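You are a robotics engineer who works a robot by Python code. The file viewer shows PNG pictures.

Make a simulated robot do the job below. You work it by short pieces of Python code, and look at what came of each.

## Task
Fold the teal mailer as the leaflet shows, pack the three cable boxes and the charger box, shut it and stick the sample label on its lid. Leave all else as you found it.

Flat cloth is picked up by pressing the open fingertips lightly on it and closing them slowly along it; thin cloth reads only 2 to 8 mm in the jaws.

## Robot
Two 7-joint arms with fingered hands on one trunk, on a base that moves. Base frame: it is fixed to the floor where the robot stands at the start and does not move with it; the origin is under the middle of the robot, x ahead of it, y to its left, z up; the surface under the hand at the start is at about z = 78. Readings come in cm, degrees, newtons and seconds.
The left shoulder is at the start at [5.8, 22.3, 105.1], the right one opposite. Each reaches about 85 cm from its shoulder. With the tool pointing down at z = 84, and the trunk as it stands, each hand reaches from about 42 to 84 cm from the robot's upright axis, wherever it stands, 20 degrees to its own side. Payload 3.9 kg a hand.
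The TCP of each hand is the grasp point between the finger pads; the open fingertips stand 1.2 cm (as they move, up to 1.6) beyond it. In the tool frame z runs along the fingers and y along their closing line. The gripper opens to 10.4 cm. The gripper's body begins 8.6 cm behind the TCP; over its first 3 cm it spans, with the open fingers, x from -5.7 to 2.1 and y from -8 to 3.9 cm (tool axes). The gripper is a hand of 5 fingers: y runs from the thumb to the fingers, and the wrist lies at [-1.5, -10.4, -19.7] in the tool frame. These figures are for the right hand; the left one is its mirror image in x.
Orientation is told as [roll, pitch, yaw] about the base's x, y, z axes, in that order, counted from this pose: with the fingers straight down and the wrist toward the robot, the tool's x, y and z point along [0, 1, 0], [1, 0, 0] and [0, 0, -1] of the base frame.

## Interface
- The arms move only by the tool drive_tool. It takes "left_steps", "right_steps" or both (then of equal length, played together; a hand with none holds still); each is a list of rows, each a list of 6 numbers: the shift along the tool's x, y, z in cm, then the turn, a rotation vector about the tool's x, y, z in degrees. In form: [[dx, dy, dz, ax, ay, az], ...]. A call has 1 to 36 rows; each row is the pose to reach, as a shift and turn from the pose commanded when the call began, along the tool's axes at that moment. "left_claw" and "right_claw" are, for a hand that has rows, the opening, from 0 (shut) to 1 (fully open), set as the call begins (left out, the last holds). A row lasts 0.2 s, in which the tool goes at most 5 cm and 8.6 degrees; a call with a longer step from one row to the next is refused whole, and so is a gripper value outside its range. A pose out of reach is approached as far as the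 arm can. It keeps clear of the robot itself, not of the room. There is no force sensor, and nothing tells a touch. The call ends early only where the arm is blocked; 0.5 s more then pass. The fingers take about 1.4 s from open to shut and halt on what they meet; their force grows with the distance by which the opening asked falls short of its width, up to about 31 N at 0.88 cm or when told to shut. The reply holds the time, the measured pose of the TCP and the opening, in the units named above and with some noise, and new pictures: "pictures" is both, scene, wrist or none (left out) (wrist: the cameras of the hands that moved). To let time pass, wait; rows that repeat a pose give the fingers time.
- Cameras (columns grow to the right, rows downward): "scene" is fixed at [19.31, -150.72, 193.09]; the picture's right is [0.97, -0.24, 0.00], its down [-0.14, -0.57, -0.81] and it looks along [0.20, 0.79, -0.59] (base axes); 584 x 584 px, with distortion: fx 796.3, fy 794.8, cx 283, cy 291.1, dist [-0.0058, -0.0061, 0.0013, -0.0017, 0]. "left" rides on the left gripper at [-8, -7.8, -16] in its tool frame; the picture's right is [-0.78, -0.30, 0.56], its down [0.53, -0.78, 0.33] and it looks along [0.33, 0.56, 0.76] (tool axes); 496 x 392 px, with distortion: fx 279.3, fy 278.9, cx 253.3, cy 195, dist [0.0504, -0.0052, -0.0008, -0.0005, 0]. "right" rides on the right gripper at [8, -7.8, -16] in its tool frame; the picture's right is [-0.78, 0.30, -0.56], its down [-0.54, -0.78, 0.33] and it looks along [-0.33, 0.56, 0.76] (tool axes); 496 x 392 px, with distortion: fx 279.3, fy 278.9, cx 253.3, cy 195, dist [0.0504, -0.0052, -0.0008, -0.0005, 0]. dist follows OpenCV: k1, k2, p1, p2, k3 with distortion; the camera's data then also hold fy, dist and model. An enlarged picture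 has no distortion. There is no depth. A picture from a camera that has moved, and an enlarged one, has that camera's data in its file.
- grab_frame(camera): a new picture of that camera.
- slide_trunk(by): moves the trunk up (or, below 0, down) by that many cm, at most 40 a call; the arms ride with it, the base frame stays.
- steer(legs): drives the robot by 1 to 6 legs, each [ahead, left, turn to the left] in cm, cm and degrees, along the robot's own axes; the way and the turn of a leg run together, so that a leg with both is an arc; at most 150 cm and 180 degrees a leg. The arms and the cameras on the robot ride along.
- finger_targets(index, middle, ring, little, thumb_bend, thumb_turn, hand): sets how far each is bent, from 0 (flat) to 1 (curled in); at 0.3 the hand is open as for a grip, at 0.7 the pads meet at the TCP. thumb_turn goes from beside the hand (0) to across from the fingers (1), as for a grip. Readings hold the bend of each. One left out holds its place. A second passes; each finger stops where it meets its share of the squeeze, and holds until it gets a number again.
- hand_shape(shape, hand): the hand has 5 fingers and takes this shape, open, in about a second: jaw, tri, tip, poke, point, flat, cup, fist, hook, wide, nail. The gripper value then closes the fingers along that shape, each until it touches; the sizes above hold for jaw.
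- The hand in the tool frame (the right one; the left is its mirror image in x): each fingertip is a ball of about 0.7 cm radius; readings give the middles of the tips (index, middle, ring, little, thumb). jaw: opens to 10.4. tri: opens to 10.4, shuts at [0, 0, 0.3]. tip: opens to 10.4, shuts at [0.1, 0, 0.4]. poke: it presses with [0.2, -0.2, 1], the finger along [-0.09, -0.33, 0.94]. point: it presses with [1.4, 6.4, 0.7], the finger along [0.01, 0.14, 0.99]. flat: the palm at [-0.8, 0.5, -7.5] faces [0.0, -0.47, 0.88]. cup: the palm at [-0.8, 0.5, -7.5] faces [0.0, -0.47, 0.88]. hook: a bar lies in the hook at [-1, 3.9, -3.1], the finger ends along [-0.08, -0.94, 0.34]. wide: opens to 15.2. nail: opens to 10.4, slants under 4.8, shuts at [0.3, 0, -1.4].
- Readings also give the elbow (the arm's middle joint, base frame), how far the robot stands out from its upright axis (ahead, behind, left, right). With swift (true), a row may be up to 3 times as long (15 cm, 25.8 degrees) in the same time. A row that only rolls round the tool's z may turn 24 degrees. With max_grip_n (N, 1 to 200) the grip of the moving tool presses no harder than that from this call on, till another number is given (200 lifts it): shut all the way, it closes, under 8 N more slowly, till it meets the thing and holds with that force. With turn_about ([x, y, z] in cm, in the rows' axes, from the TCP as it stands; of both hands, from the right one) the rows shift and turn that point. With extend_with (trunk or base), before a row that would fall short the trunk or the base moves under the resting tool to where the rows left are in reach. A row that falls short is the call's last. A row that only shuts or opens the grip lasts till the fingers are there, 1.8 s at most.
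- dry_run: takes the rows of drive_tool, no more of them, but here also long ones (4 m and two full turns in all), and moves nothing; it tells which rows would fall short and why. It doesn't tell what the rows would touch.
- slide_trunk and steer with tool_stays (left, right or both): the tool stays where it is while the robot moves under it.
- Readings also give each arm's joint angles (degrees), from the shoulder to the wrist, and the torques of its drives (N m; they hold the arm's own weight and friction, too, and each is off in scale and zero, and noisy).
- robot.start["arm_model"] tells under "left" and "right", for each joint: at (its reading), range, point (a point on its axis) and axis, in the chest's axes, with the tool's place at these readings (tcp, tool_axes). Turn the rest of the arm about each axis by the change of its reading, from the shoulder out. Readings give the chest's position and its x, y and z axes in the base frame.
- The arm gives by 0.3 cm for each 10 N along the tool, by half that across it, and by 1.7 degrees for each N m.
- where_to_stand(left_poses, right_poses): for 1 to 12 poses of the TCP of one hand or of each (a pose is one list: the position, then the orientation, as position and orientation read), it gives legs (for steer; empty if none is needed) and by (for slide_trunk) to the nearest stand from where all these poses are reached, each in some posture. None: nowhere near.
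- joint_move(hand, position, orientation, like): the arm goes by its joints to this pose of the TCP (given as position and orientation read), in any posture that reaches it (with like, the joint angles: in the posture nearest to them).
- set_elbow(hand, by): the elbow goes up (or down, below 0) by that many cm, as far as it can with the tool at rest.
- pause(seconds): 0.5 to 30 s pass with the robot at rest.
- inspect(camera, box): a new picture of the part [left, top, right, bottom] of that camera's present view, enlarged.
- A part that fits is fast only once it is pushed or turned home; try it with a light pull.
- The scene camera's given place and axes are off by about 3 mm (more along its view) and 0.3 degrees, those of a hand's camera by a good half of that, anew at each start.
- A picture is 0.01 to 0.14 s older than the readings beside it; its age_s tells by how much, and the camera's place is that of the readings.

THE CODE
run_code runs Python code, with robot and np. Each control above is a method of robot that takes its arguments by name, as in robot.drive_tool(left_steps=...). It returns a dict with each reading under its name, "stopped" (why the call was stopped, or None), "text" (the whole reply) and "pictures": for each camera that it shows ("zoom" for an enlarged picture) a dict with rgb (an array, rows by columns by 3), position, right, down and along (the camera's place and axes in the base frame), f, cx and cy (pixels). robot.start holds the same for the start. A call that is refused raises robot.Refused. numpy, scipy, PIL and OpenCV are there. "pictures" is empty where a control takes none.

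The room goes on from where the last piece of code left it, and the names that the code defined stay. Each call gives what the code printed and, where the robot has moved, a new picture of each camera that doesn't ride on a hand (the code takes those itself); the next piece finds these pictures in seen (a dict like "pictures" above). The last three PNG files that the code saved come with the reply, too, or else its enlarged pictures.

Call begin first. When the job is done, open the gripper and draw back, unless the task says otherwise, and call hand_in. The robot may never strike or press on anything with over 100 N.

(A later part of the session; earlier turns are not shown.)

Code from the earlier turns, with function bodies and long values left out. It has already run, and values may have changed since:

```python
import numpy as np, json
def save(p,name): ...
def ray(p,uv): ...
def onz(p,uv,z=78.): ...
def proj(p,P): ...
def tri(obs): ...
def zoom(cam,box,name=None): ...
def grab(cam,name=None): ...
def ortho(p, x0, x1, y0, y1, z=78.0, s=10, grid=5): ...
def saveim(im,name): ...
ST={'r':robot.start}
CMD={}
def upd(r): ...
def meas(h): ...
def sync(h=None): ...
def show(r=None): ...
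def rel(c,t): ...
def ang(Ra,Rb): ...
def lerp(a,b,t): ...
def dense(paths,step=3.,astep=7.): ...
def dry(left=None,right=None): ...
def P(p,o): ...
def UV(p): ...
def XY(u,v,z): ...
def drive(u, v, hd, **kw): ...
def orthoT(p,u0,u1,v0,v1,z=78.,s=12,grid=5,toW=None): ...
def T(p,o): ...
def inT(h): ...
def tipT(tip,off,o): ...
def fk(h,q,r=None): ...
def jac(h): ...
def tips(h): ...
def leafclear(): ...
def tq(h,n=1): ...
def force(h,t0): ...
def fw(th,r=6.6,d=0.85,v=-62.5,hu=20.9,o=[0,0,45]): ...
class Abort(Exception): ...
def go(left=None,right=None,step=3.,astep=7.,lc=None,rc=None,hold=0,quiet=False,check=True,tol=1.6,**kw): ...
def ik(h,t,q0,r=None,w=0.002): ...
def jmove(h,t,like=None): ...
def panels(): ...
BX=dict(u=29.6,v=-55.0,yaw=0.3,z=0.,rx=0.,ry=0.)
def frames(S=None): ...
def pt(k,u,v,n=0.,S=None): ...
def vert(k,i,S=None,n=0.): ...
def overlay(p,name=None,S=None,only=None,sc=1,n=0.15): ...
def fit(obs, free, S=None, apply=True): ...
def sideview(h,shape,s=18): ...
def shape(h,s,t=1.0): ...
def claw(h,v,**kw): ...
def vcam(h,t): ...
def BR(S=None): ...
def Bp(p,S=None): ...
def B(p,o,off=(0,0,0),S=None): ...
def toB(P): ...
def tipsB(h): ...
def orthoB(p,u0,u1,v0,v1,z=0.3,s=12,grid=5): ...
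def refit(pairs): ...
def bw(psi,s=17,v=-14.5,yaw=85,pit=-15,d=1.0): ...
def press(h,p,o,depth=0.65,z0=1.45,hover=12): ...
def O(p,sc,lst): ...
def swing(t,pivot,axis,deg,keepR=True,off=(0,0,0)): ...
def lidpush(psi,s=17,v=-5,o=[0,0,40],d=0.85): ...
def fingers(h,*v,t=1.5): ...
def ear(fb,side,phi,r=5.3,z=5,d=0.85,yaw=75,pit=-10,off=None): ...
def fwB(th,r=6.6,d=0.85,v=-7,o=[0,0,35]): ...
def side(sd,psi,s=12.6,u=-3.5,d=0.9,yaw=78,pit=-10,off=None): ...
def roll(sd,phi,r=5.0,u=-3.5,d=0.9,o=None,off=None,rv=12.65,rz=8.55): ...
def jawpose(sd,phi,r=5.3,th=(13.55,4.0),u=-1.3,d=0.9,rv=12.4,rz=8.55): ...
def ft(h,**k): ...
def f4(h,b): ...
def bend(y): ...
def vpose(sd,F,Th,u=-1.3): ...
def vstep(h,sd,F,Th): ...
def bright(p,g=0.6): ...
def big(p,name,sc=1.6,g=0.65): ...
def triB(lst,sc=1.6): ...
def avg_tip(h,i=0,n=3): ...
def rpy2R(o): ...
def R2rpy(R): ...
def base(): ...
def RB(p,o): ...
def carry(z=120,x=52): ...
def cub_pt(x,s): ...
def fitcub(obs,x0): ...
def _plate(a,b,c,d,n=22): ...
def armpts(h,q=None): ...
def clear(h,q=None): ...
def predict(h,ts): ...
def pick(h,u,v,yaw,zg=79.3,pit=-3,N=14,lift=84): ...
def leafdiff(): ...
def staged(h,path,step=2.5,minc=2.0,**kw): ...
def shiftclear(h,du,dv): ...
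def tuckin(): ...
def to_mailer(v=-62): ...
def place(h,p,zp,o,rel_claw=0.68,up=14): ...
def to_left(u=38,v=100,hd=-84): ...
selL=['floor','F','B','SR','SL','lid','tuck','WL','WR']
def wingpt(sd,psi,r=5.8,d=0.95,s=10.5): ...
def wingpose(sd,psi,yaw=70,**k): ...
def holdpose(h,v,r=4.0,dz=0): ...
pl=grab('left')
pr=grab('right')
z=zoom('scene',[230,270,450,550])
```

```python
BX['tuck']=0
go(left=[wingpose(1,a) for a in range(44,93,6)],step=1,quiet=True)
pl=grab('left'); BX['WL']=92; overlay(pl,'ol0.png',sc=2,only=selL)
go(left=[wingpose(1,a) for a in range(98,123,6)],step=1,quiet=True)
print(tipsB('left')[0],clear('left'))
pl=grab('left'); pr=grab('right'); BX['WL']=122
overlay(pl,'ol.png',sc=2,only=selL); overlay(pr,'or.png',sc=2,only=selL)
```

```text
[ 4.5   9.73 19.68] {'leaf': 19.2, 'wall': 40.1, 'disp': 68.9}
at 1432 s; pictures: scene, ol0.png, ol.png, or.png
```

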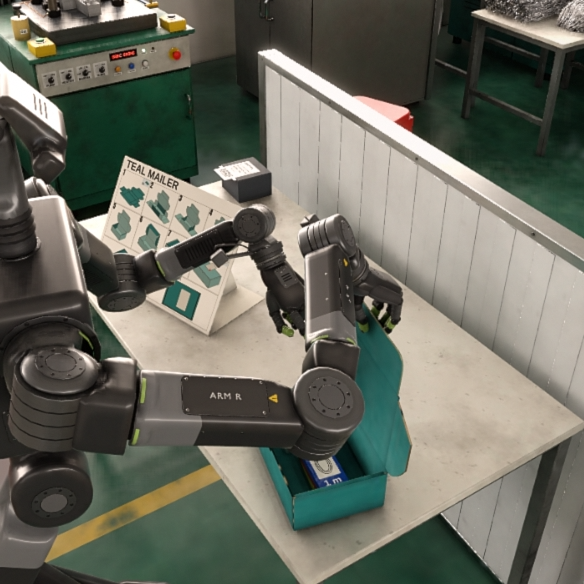

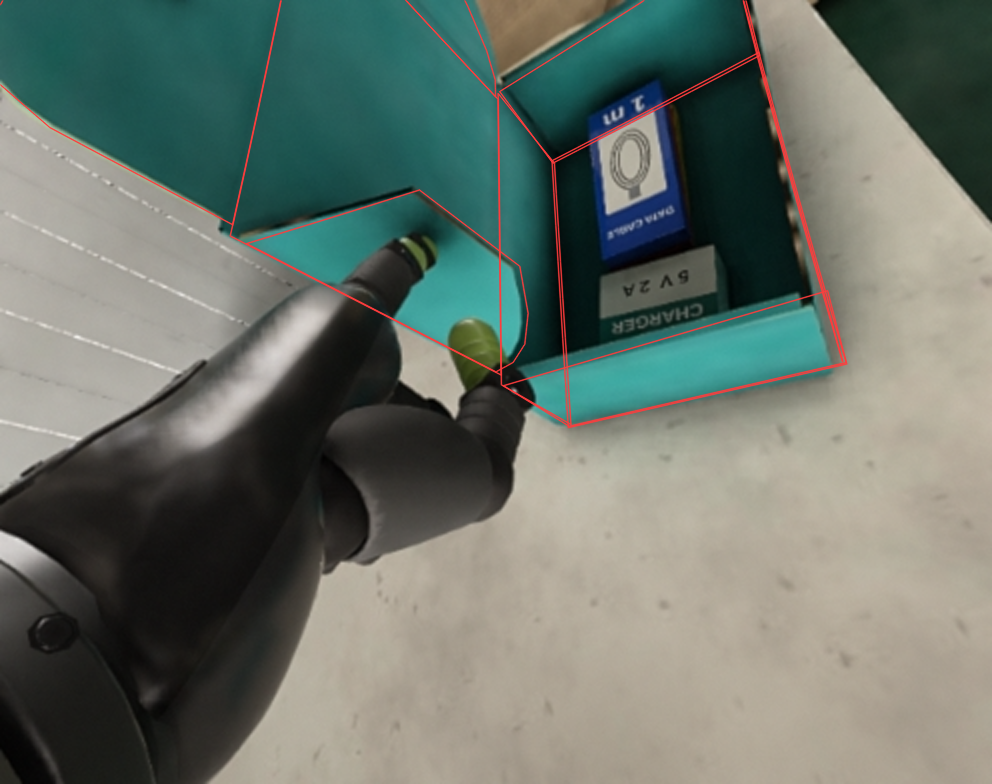

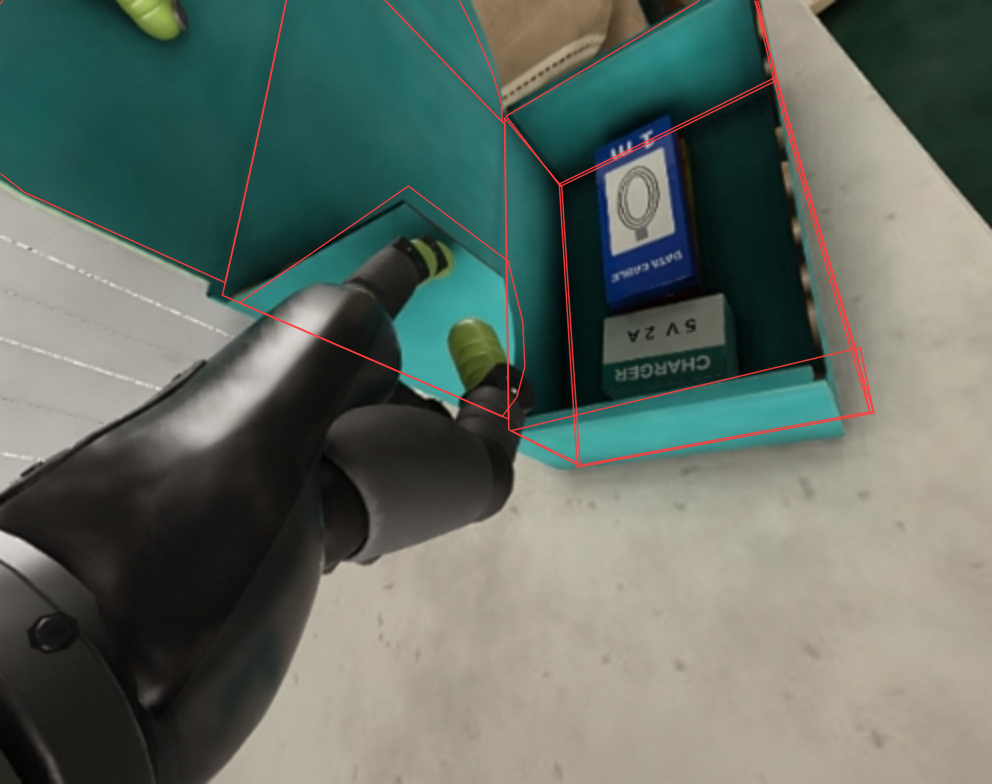

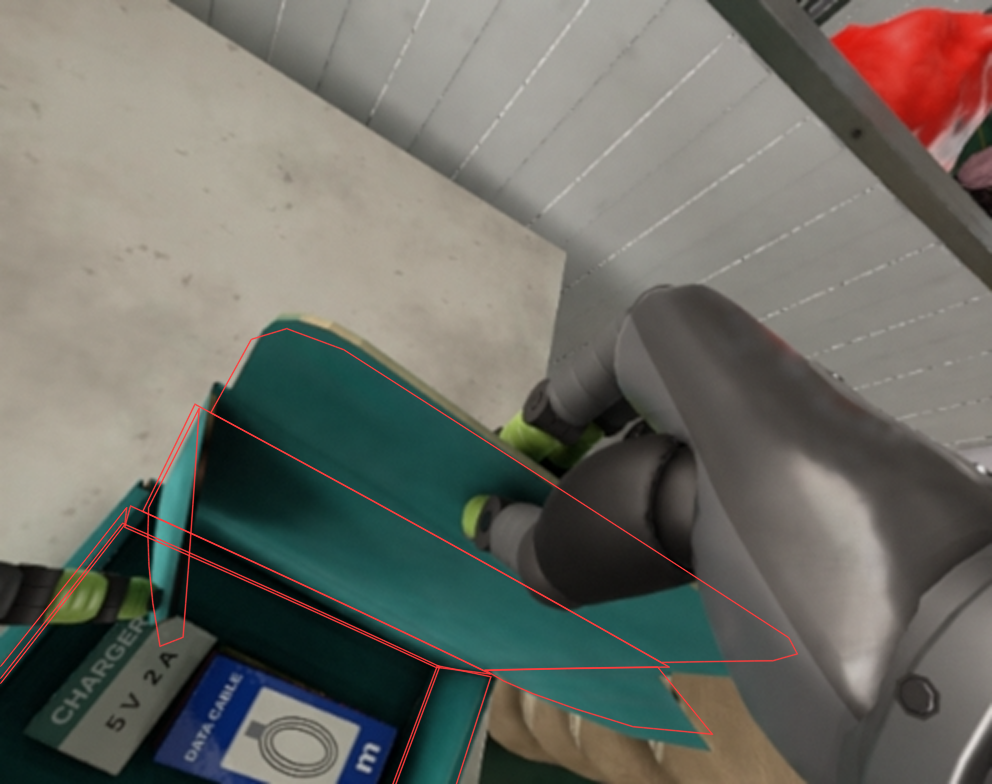

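```python
fit(O(pl,2,[((828,380),'SL',1),((843,435),'SL',0),((560,468),'SL',3),((503,110),'SR',2),((208,292),'lid',2),((406,201),'WL',5),((503,279),'WL',4)])+O(pr,2,[((217,383),'lid',2),((668,677),'lid',1),((143,484),'SL',2),((491,676),'SR',2),((712,748),'WR',5)]),['u','v','yaw','lid','WL'])
a0=BX['WL']
go(left=[wingpose(1,a) for a in np.arange(a0-5,72,-6)],step=1,quiet=True)
pl=grab('left'); pr=grab('right'); BX['WL']=87
overlay(pl,'ol.png',sc=2,only=selL); overlay(pr,'or.png',sc=2,only=selL)
```

```text
{'u': 31.29, 'v': -65.49, 'yaw': -13.68, 'lid': -2.16, 'WL': 117.81} res cm [-0.14 -0.25  0.16 -0.21 -0.02 -0.04  0.22  0.44  0.01  0.25 -0.23  0.22 -0.24  0.04 -0.12  0.14  0.08  0.07  0.17  0.06 -0.01  0.03 -0.07  0.15]
at 1435 s; pictures: scene, ol.png, or.png
```

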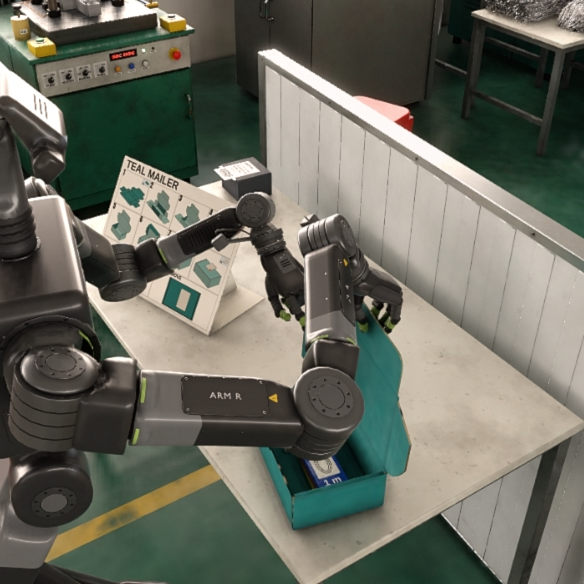

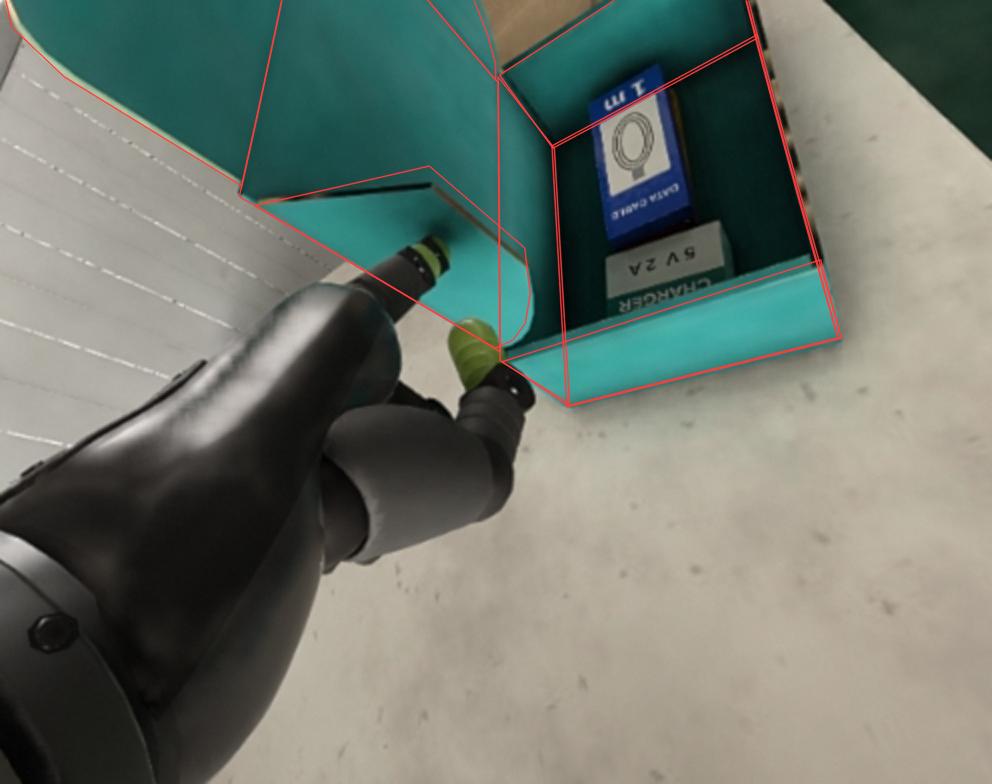

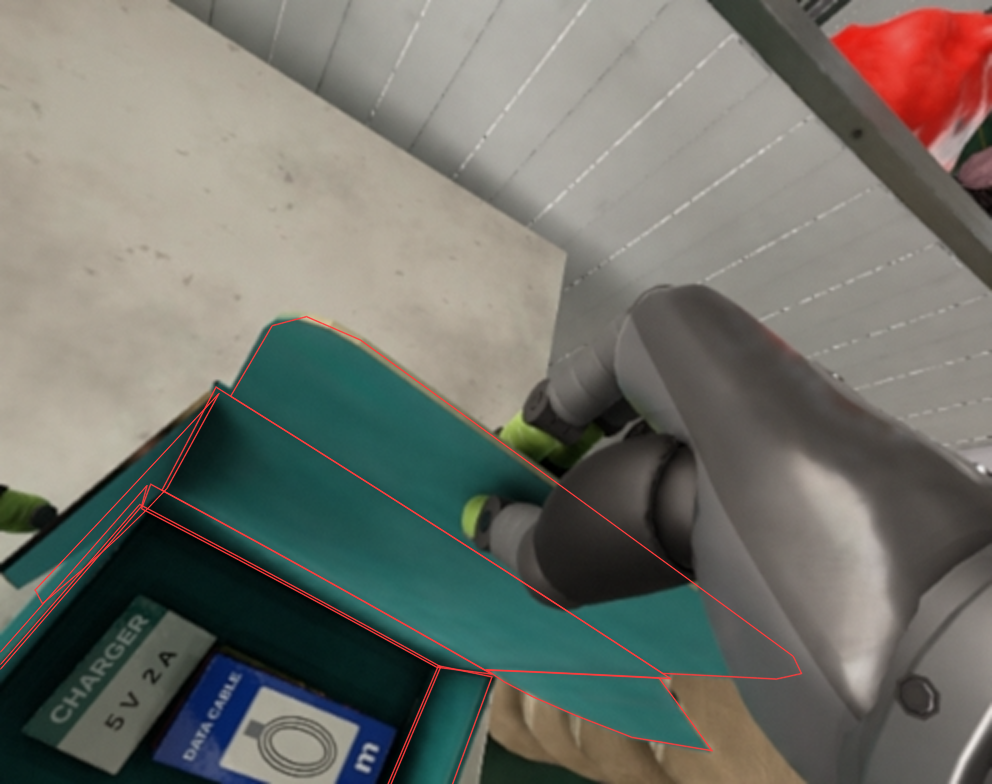

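```python
go(left=[wingpose(1,a,d=1.2) for a in (70,62,54,48)],step=1,quiet=True)
pl=grab('left'); pr=grab('right'); BX['WL']=70
overlay(pl,'ol.png',sc=2,only=selL); overlay(pr,'or.png',sc=2,only=selL)
```

```text
at 1436 s; pictures: scene, ol.png, or.png
```

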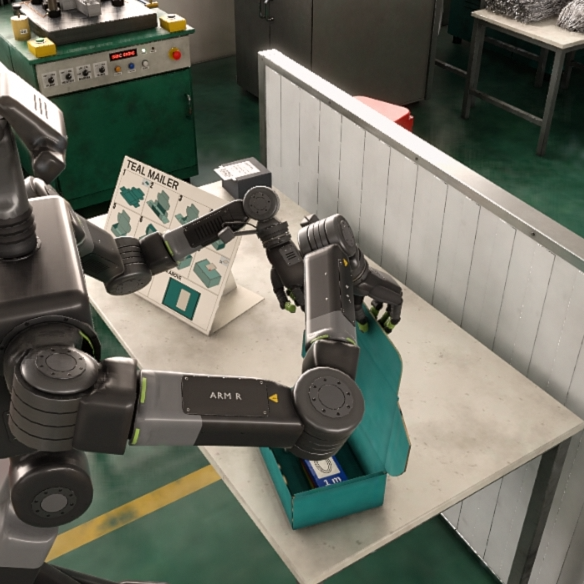

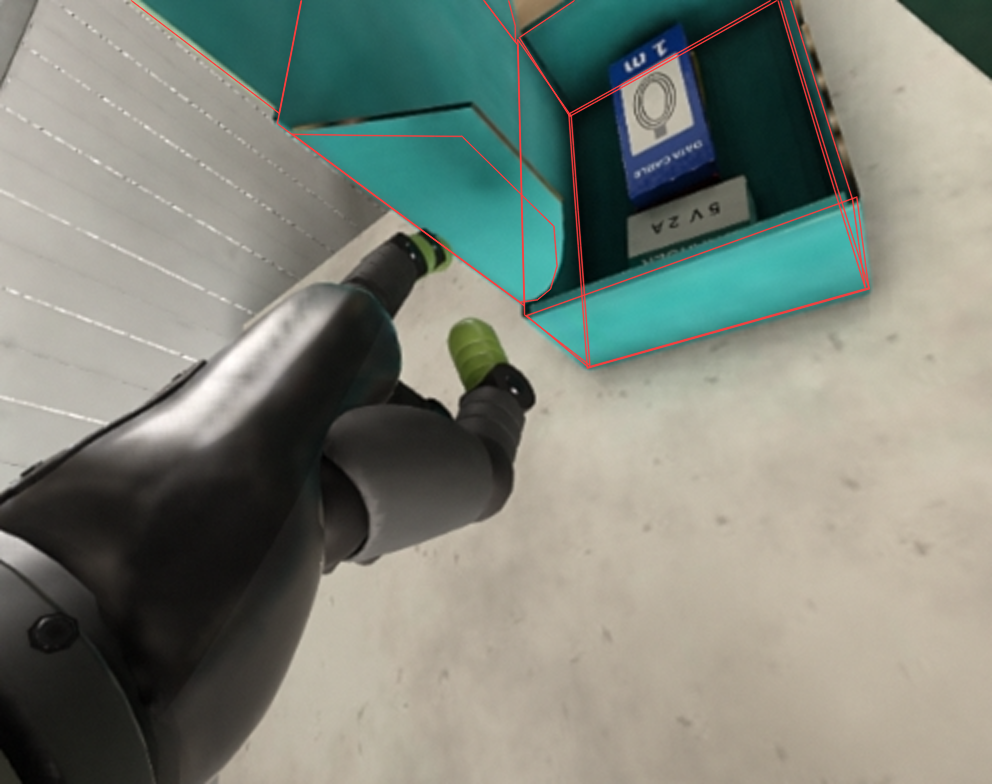

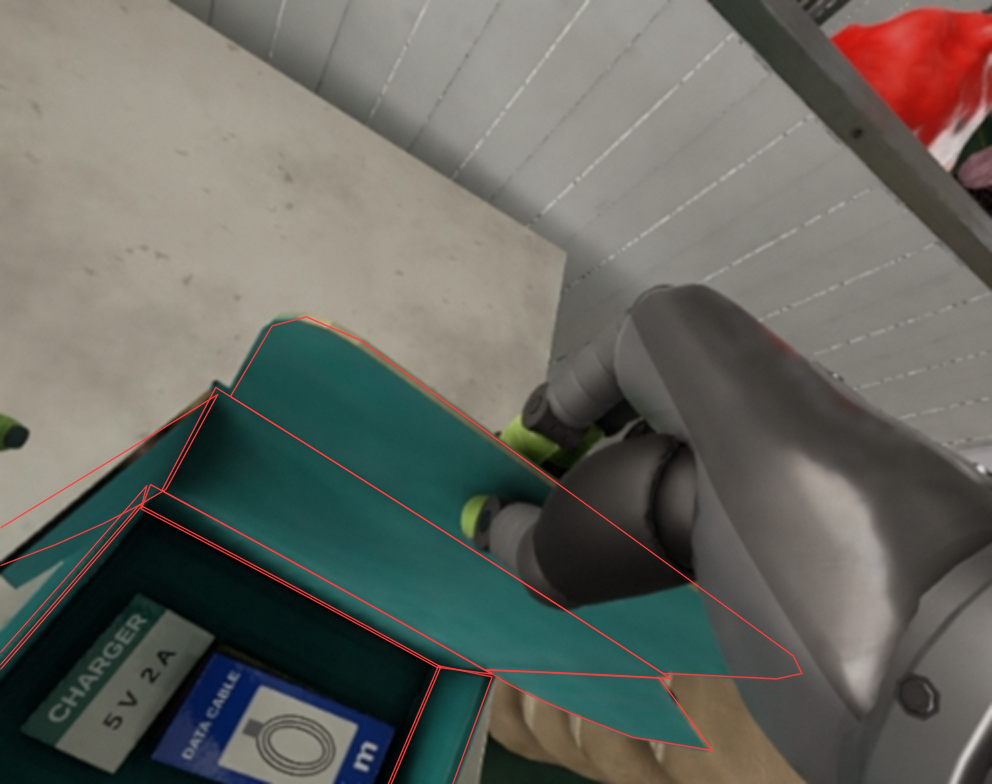

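```python
fit(O(pl,2,[((473,104),'WL',5),((562,198),'WL',4)])+O(pr,2,[((0,567),'WL',5),((17,587),'WL',4)]),['WL'])
go(left=[wingpose(1,a) for a in list(range(56,131,6))+[134]],step=1,quiet=True)
pl=grab('left'); pr=grab('right'); BX['WL']=134
overlay(pl,'ol.png',sc=2,only=selL); overlay(pr,'or.png',sc=2,only=selL); print(tipsB('left')[0])
```

```text
{'WL': 79.12} res cm [-0.2   0.18 -0.19  0.21  0.11  0.2  -0.02  0.12]
[ 4.74  8.81 19.45]
at 1440 s; pictures: scene, ol.png, or.png
```

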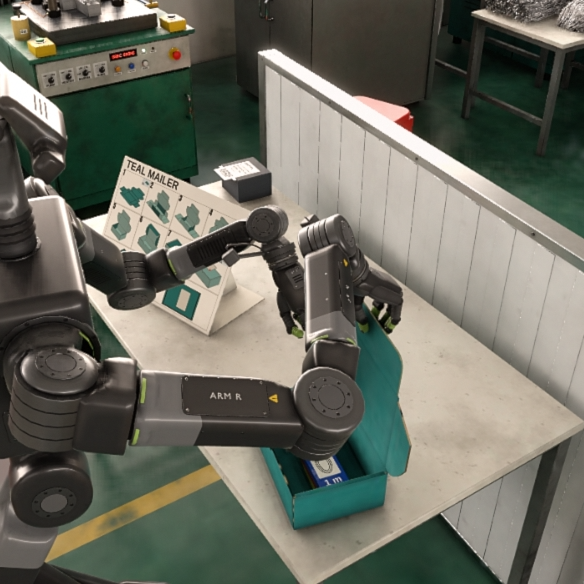

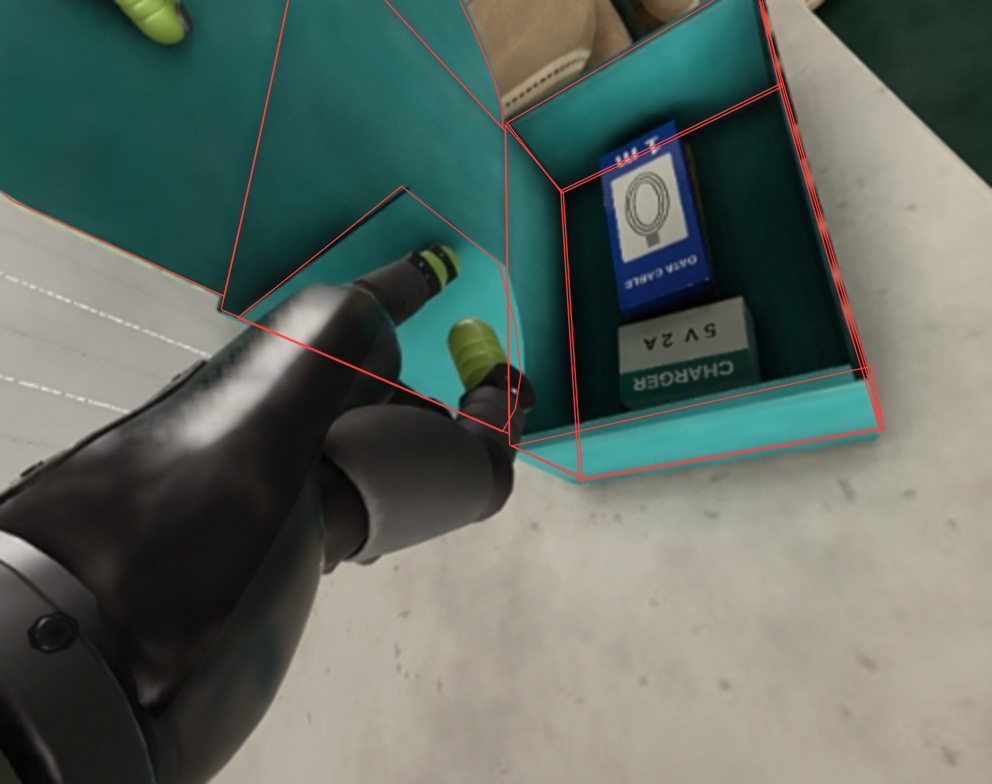

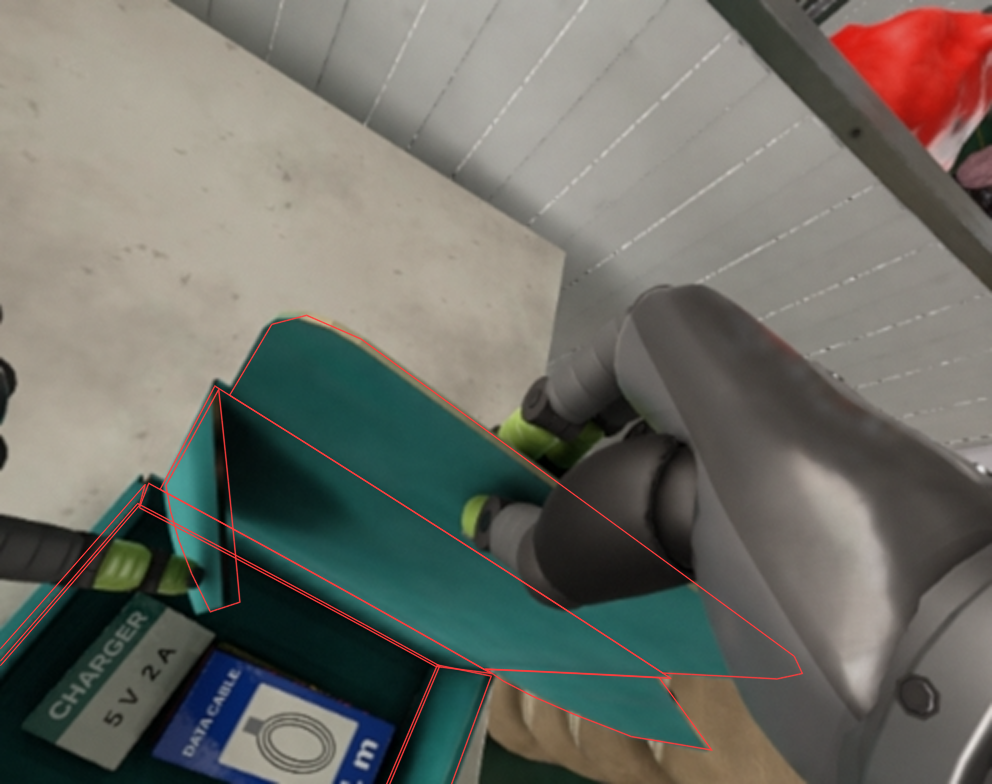

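```python
go(left=[wingpose(1,a) for a in range(128,70,-6)],step=1,quiet=True)
pl=grab('left'); pr=grab('right'); BX['WL']=92
overlay(pl,'ol.png',sc=2,only=selL); overlay(pr,'or.png',sc=2,only=selL)
```

```text
at 1442 s; pictures: scene, ol.png, or.png
```

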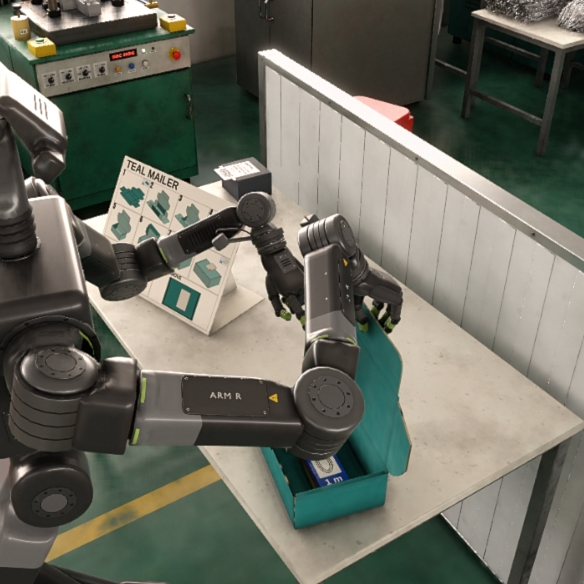

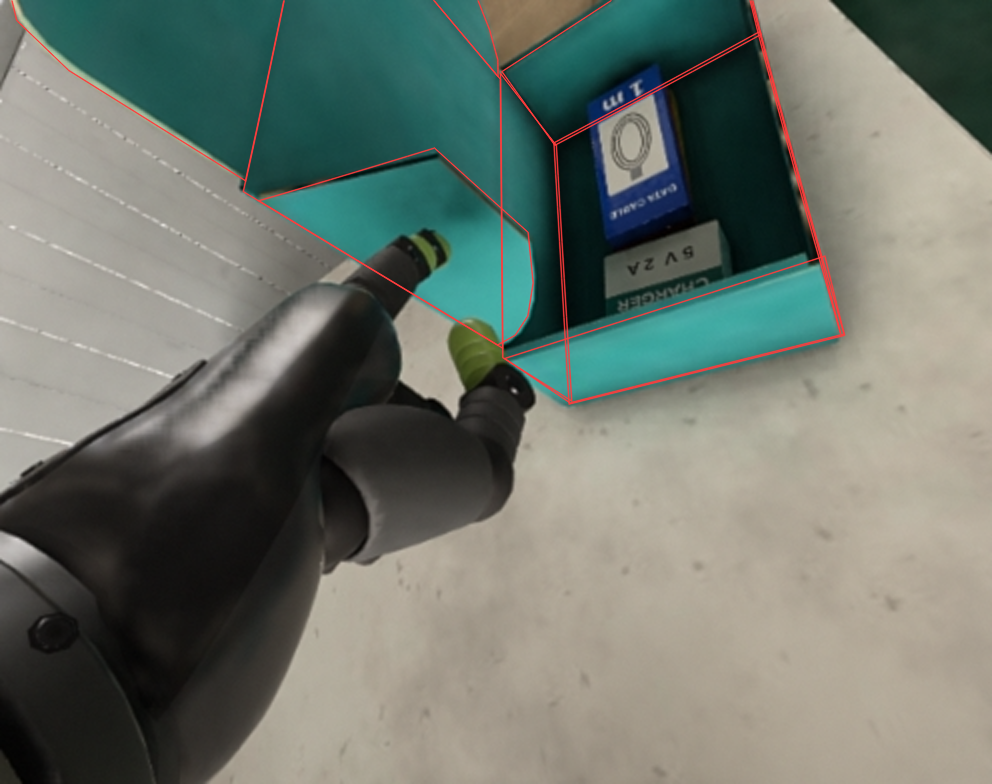

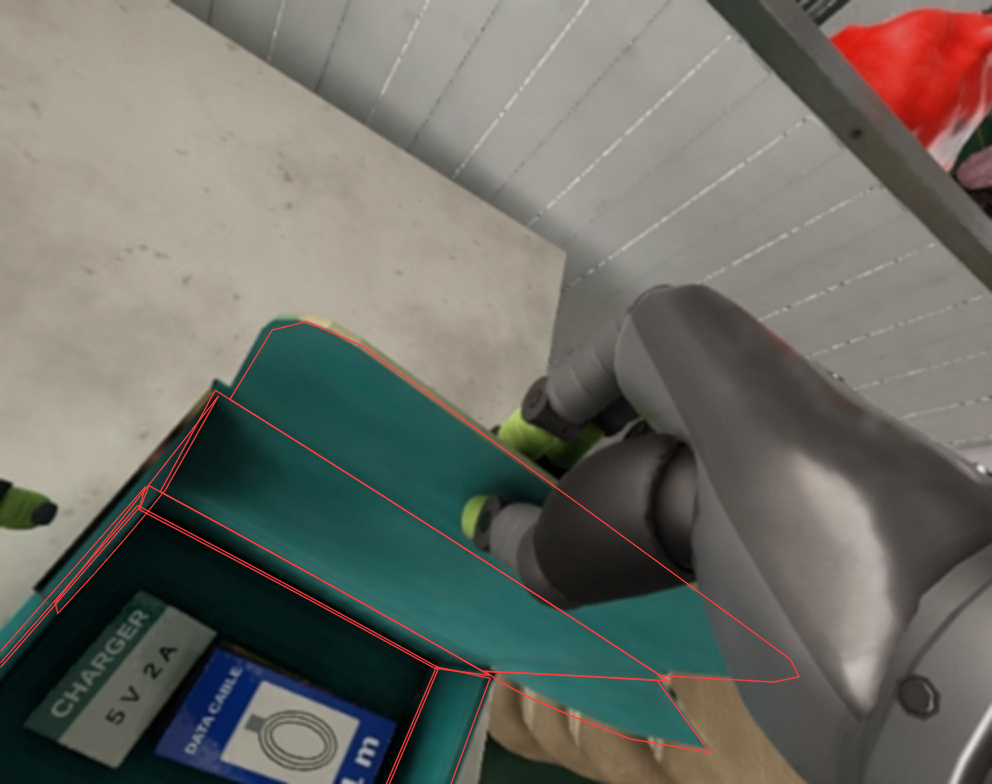

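```python
fit(O(pl,2,[((436,155),'WL',5),((530,238),'WL',4),((820,264),'SL',1),((838,340),'SL',0),((566,406),'SL',3),((241,188),'lid',2)])+O(pr,2,[((38,588),'WL',5),((215,381),'lid',2),((668,677),'lid',1),((491,676),'SR',2)]),['u','v','yaw','lid','WL'])
go(left=[wingpose(1,a) for a in list(range(80,135,6))+[139]],step=1,quiet=True)
pr=grab('right'); BX['WL']=139; overlay(pr,'or0.png',sc=2,only=selL)
go(left=[wingpose(1,a) for a in range(134,70,-6)],step=1,quiet=True)
pl=grab('left'); pr=grab('right'); BX['WL']=93
overlay(pl,'ol.png',sc=2,only=selL); overlay(pr,'or.png',sc=2,only=selL)
```

```text
{'u': 31.51, 'v': -65.38, 'yaw': -13.96, 'lid': -1.62, 'WL': 89.39} res cm [-0.15  0.19 -0.21  0.22 -0.05 -0.14  0.09 -0.13  0.04 -0.1  -0.01  0.28  0.17  0.15 -0.06  0.19 -0.08  0.17 -0.15 -0.08]
at 1448 s; pictures: scene, or0.png, ol.png, or.png
```

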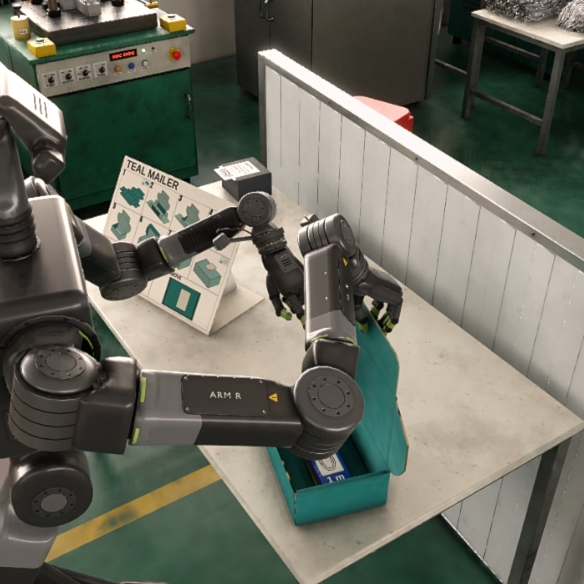

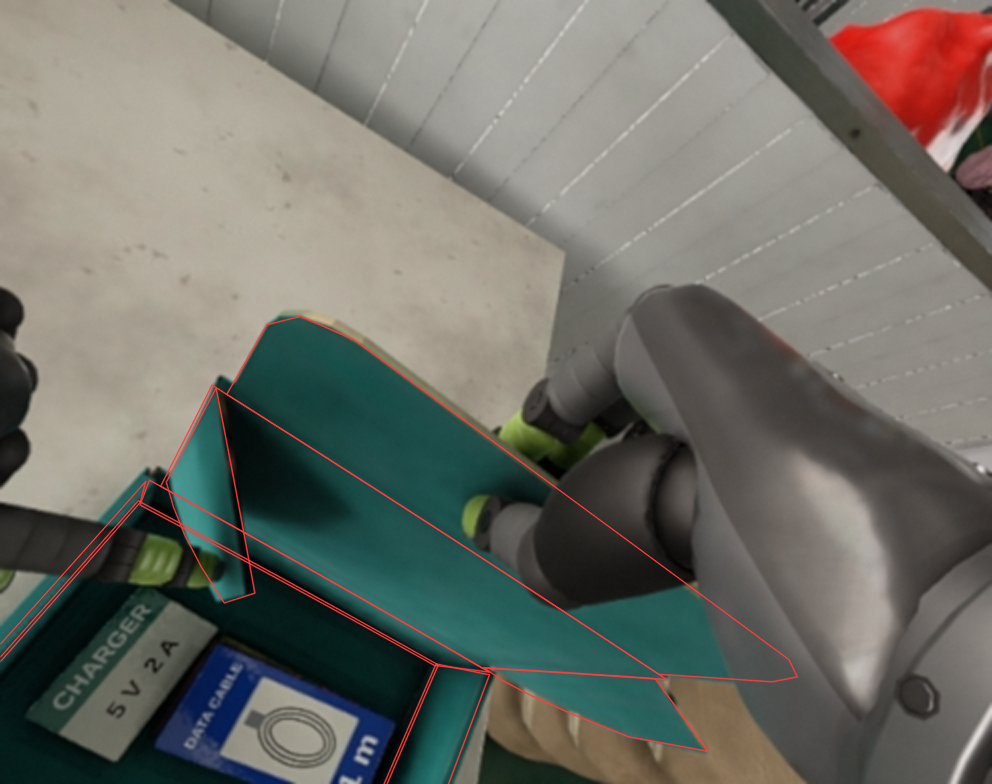

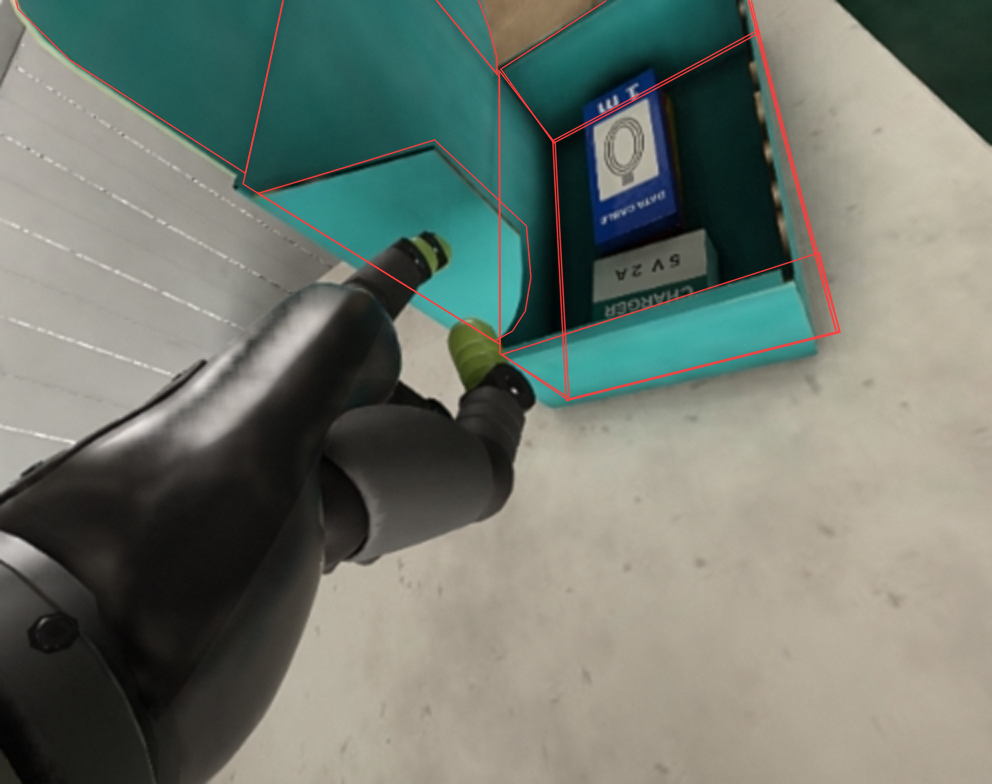

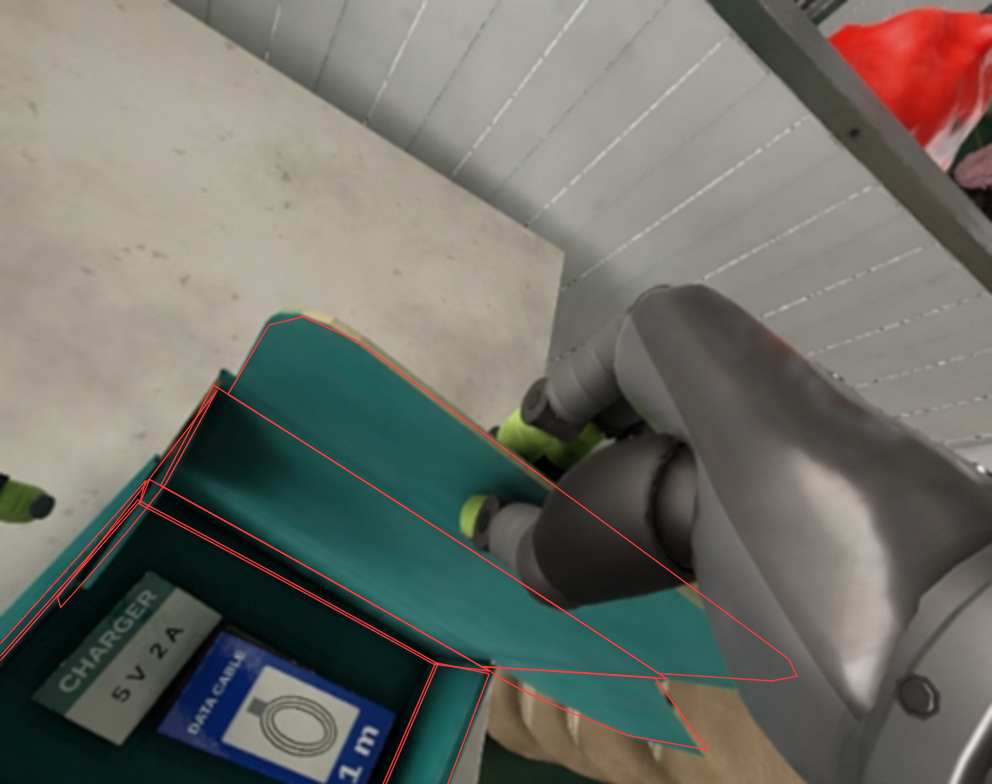

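```python
fit(O(pl,2,[((434,148),'WL',5),((520,232),'WL',4),((795,280),'SL',1),((816,353),'SL',0),((551,407),'SL',3),((235,186),'lid',2)])+O(pr,2,[((68,577),'WL',5),((90,588),'WL',4),((221,372),'lid',2),((668,680),'lid',1),((494,668),'SR',2),((156,458),'SL',2),((708,752),'WR',5)]),['u','v','yaw','lid','WL'])
go(left=wingpose(1,80,d=4),quiet=True)
claw('right',0.5)
go(right=(CMD['right'][0]+np.array([0,0,11]),CMD['right'][1]),step=2,quiet=True)
go(right=B([4,-24,40],[0,0,25]),quiet=True)
go(left=(CMD['left'][0]+np.array([0,0,22])+BR()@np.array([-3,-2,0]),CMD['left'][1]),quiet=True); print(clear('left'))
shape('left','jaw'); shape('right','point'); tr_=fingers('right',0,1,1,1,1,0.5)
go(left=B([2,8,41],[0,0,-20]),lc=0.5,quiet=True)
pl=grab('left'); pr=grab('right'); zs=zoom('scene',[220,270,480,530])
overlay(pl,'ol.png',sc=2,only=selL); overlay(pr,'or.png',sc=2,only=selL); overlay(zs,'oz.png',only=selL,sc=1.5); show()
```

```text
{'u': 32.46, 'v': -65.18, 'yaw': -15.65, 'lid': 1.09, 'WL': 96.95} res cm [-0.27  0.08 -0.32  0.12 -0.2  -0.3   0.03 -0.37  0.06 -0.16 -0.02  0.22  0.43  0.16 -0.4  -0.06 -0.15  0.01 -0.28  0.14 -0.35 -0.26  0.18  0.14 -0.32  0.18]
{'leaf': 21.5, 'wall': 38.3, 'disp': 64.5}
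[[1.08, 8.94, -1.61], [-1.0, -0.71, -5.78], [-2.41, -0.99, -6.27], [-3.76, -1.05, -6.79], [2.29, 3.69, -3.44]]
t 1467.4 stopped None base [7.8, -55.68, 3.9] trunk [-39.4, -0.3]
  left [52.6, -44.02, 119.43] [-0.2, -0.2, -17.6] op 5.2 jaw elb [34.29, -16.22, 120.99] q [73.7, 29.1, -47.4, 112.9, 58.2, -102.1, 43.0]
  right [55.95, -75.93, 118.04] [0.2, 0.1, 27.3] op 4.8 fingers elb [29.99, -103.35, 124.46] q [75.2, 58.0, -51.8, 111.8, 75.4, -83.3, 25.5]
at 1467 s; pictures: scene, ol.png, or.png, oz.png
```

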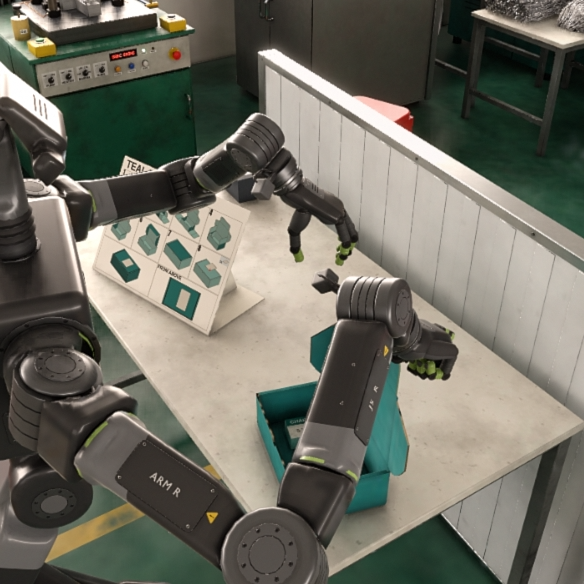

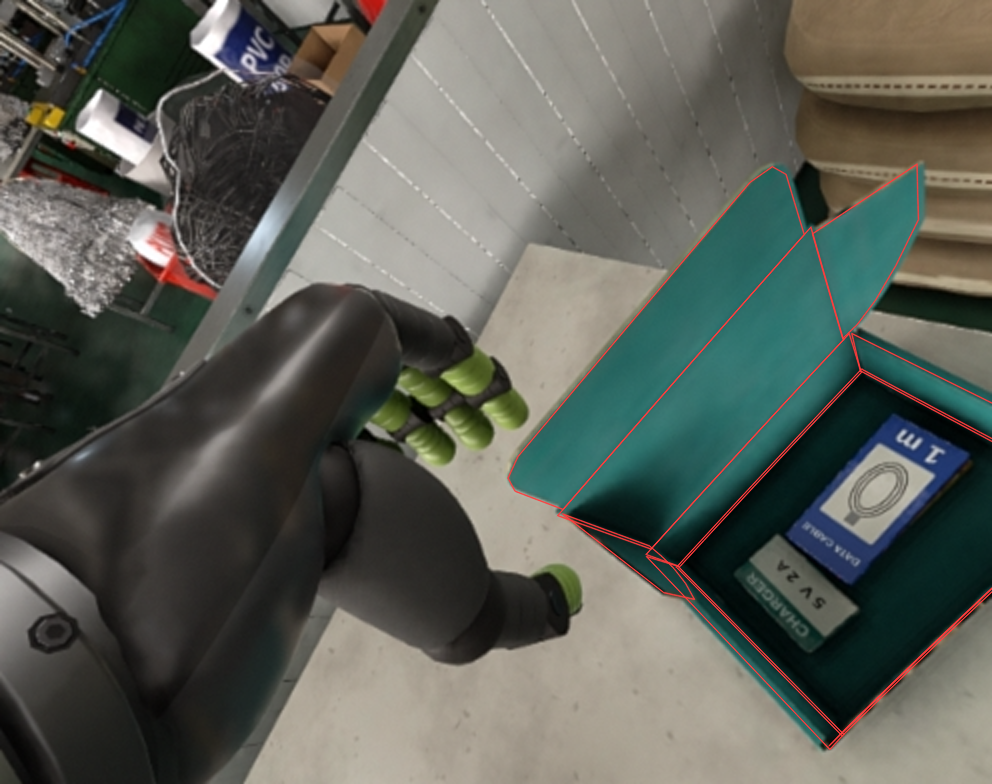

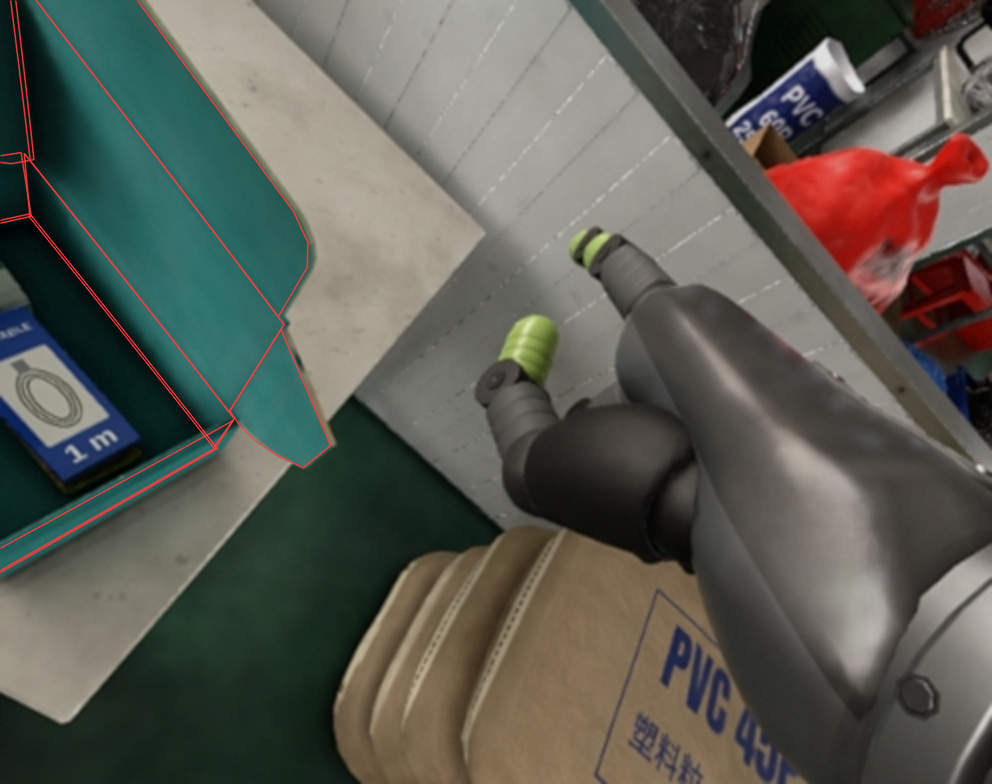

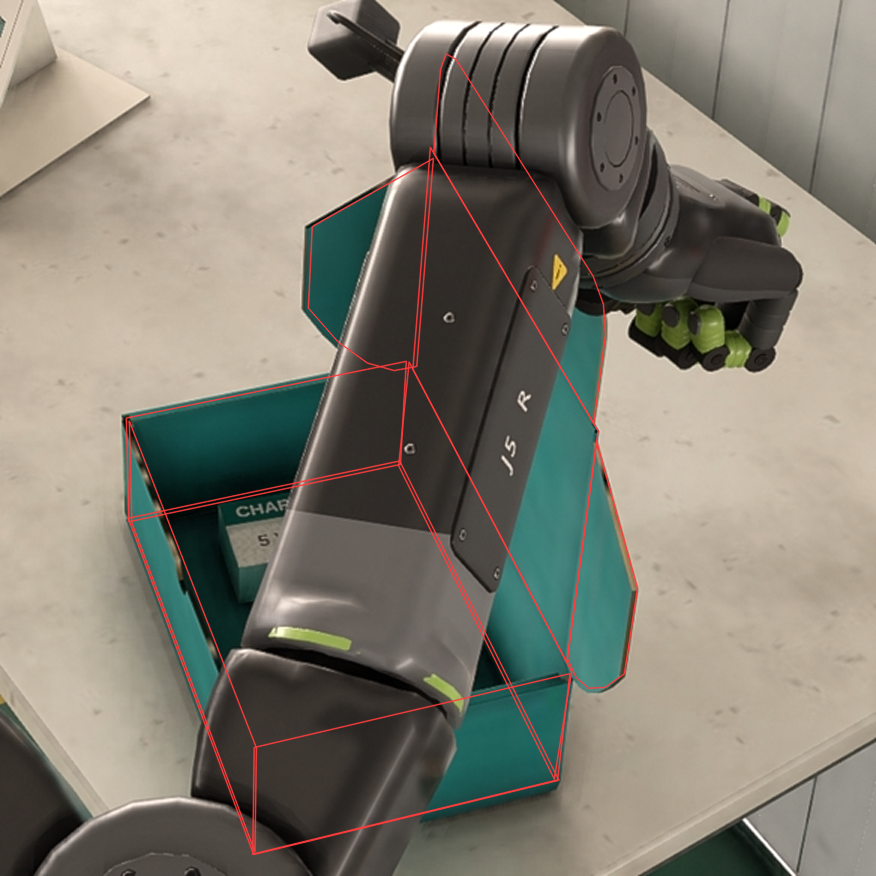

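```python
tr_=fingers('right',0,1,1,1,1,0.5,t=1); IDX=np.array(ST['r']['right_fingertips'][0])
def holdpose(h,v,r=4.0,dz=0,yw=2):
    sg=1 if h=='right' else -1
    P=pt('tuck',33.35+r,v); R=BR()@rpy2R([0,90-BX['B']-BX['lid'],sg*yw]); return (P+np.array([0,0,dz])-R@np.array([0,0,0.35]),R)
path=[wingpose(-1,0,d=3,r=13,s=24),wingpose(-1,0,d=2.5,r=10)]
print(dry(right=path+[wingpose(-1,0),wingpose(-1,70),wingpose(-1,140)]))
go(right=path)
go(left=holdpose('left',-2,dz=11)); go(left=holdpose('left',-2),step=1.5)
print(tipsB('left'),tipsB('right')[0]); show()
claw('left',0.0,max_grip_n=25)
go(right=wingpose(-1,3,d=2.2),step=1.5,quiet=True)
go(right=[wingpose(-1,a) for a in range(4,71,6)],step=1,quiet=True)
pl=grab('left'); pr=grab('right'); BX['WR']=65
overlay(pl,'ol.png',sc=2,only=selL); overlay(pr,'or.png',sc=2,only=selL)
```

```text
[[1.18, 9.63, -2.51], [-1.0, -0.71, -5.78], [-2.41, -0.99, -6.27], [-3.76, -1.05, -6.79], [2.29, 3.69, -3.44]]
every row is in reach
right fingertips at the last pose, as now bent (base frame): [[55.9, -59.8, 97.3], [54.9, -70.3, 100.6], [56.2, -71.0, 101.1], [57.3, -71.4, 101.5], [53.0, -65.2, 98.3]]
  right at [ 32.93 -97.74  94.55] [ 0.2 -0.2 54.5] err [-0.09  0.    0.01] 0.3 deg op 4.71
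  left at [ 40.7  -69.42 118.69] [ -0.1   1.1 -17.8] err [-0.05  0.15  0.35] 0.3 deg op 5.2
  left at [ 40.69 -69.58 107.69] [ -0.2   1.  -17.8] err [-0.06 -0.    0.35] 0.3 deg op 5.2
[[12.42 -2.78 29.16]
 [12.48 -0.97 29.14]
 [12.59  0.63 29.53]
 [12.95  2.07 30.76]
 [ 5.71 -1.85 29.37]] [ 11.53 -21.74  19.03]
t 1476.5 stopped None base [7.8, -55.68, 3.9] trunk [-39.4, -0.3]
  left [60.2, -53.6, 107.69] [-0.2, 1.0, 0.2] op 5.2 jaw elb [37.67, -25.0, 120.2] q [75.0, 13.4, -70.7, 91.3, 41.7, -91.0, 64.6]
  right [61.63, -82.74, 94.55] [0.2, -0.1, 72.4] op 4.71 fingers elb [30.34, -100.58, 115.4] q [52.8, 50.0, -51.7, 71.0, 97.8, -69.7, -61.0]
at 1484 s; pictures: scene, ol.png, or.png
```

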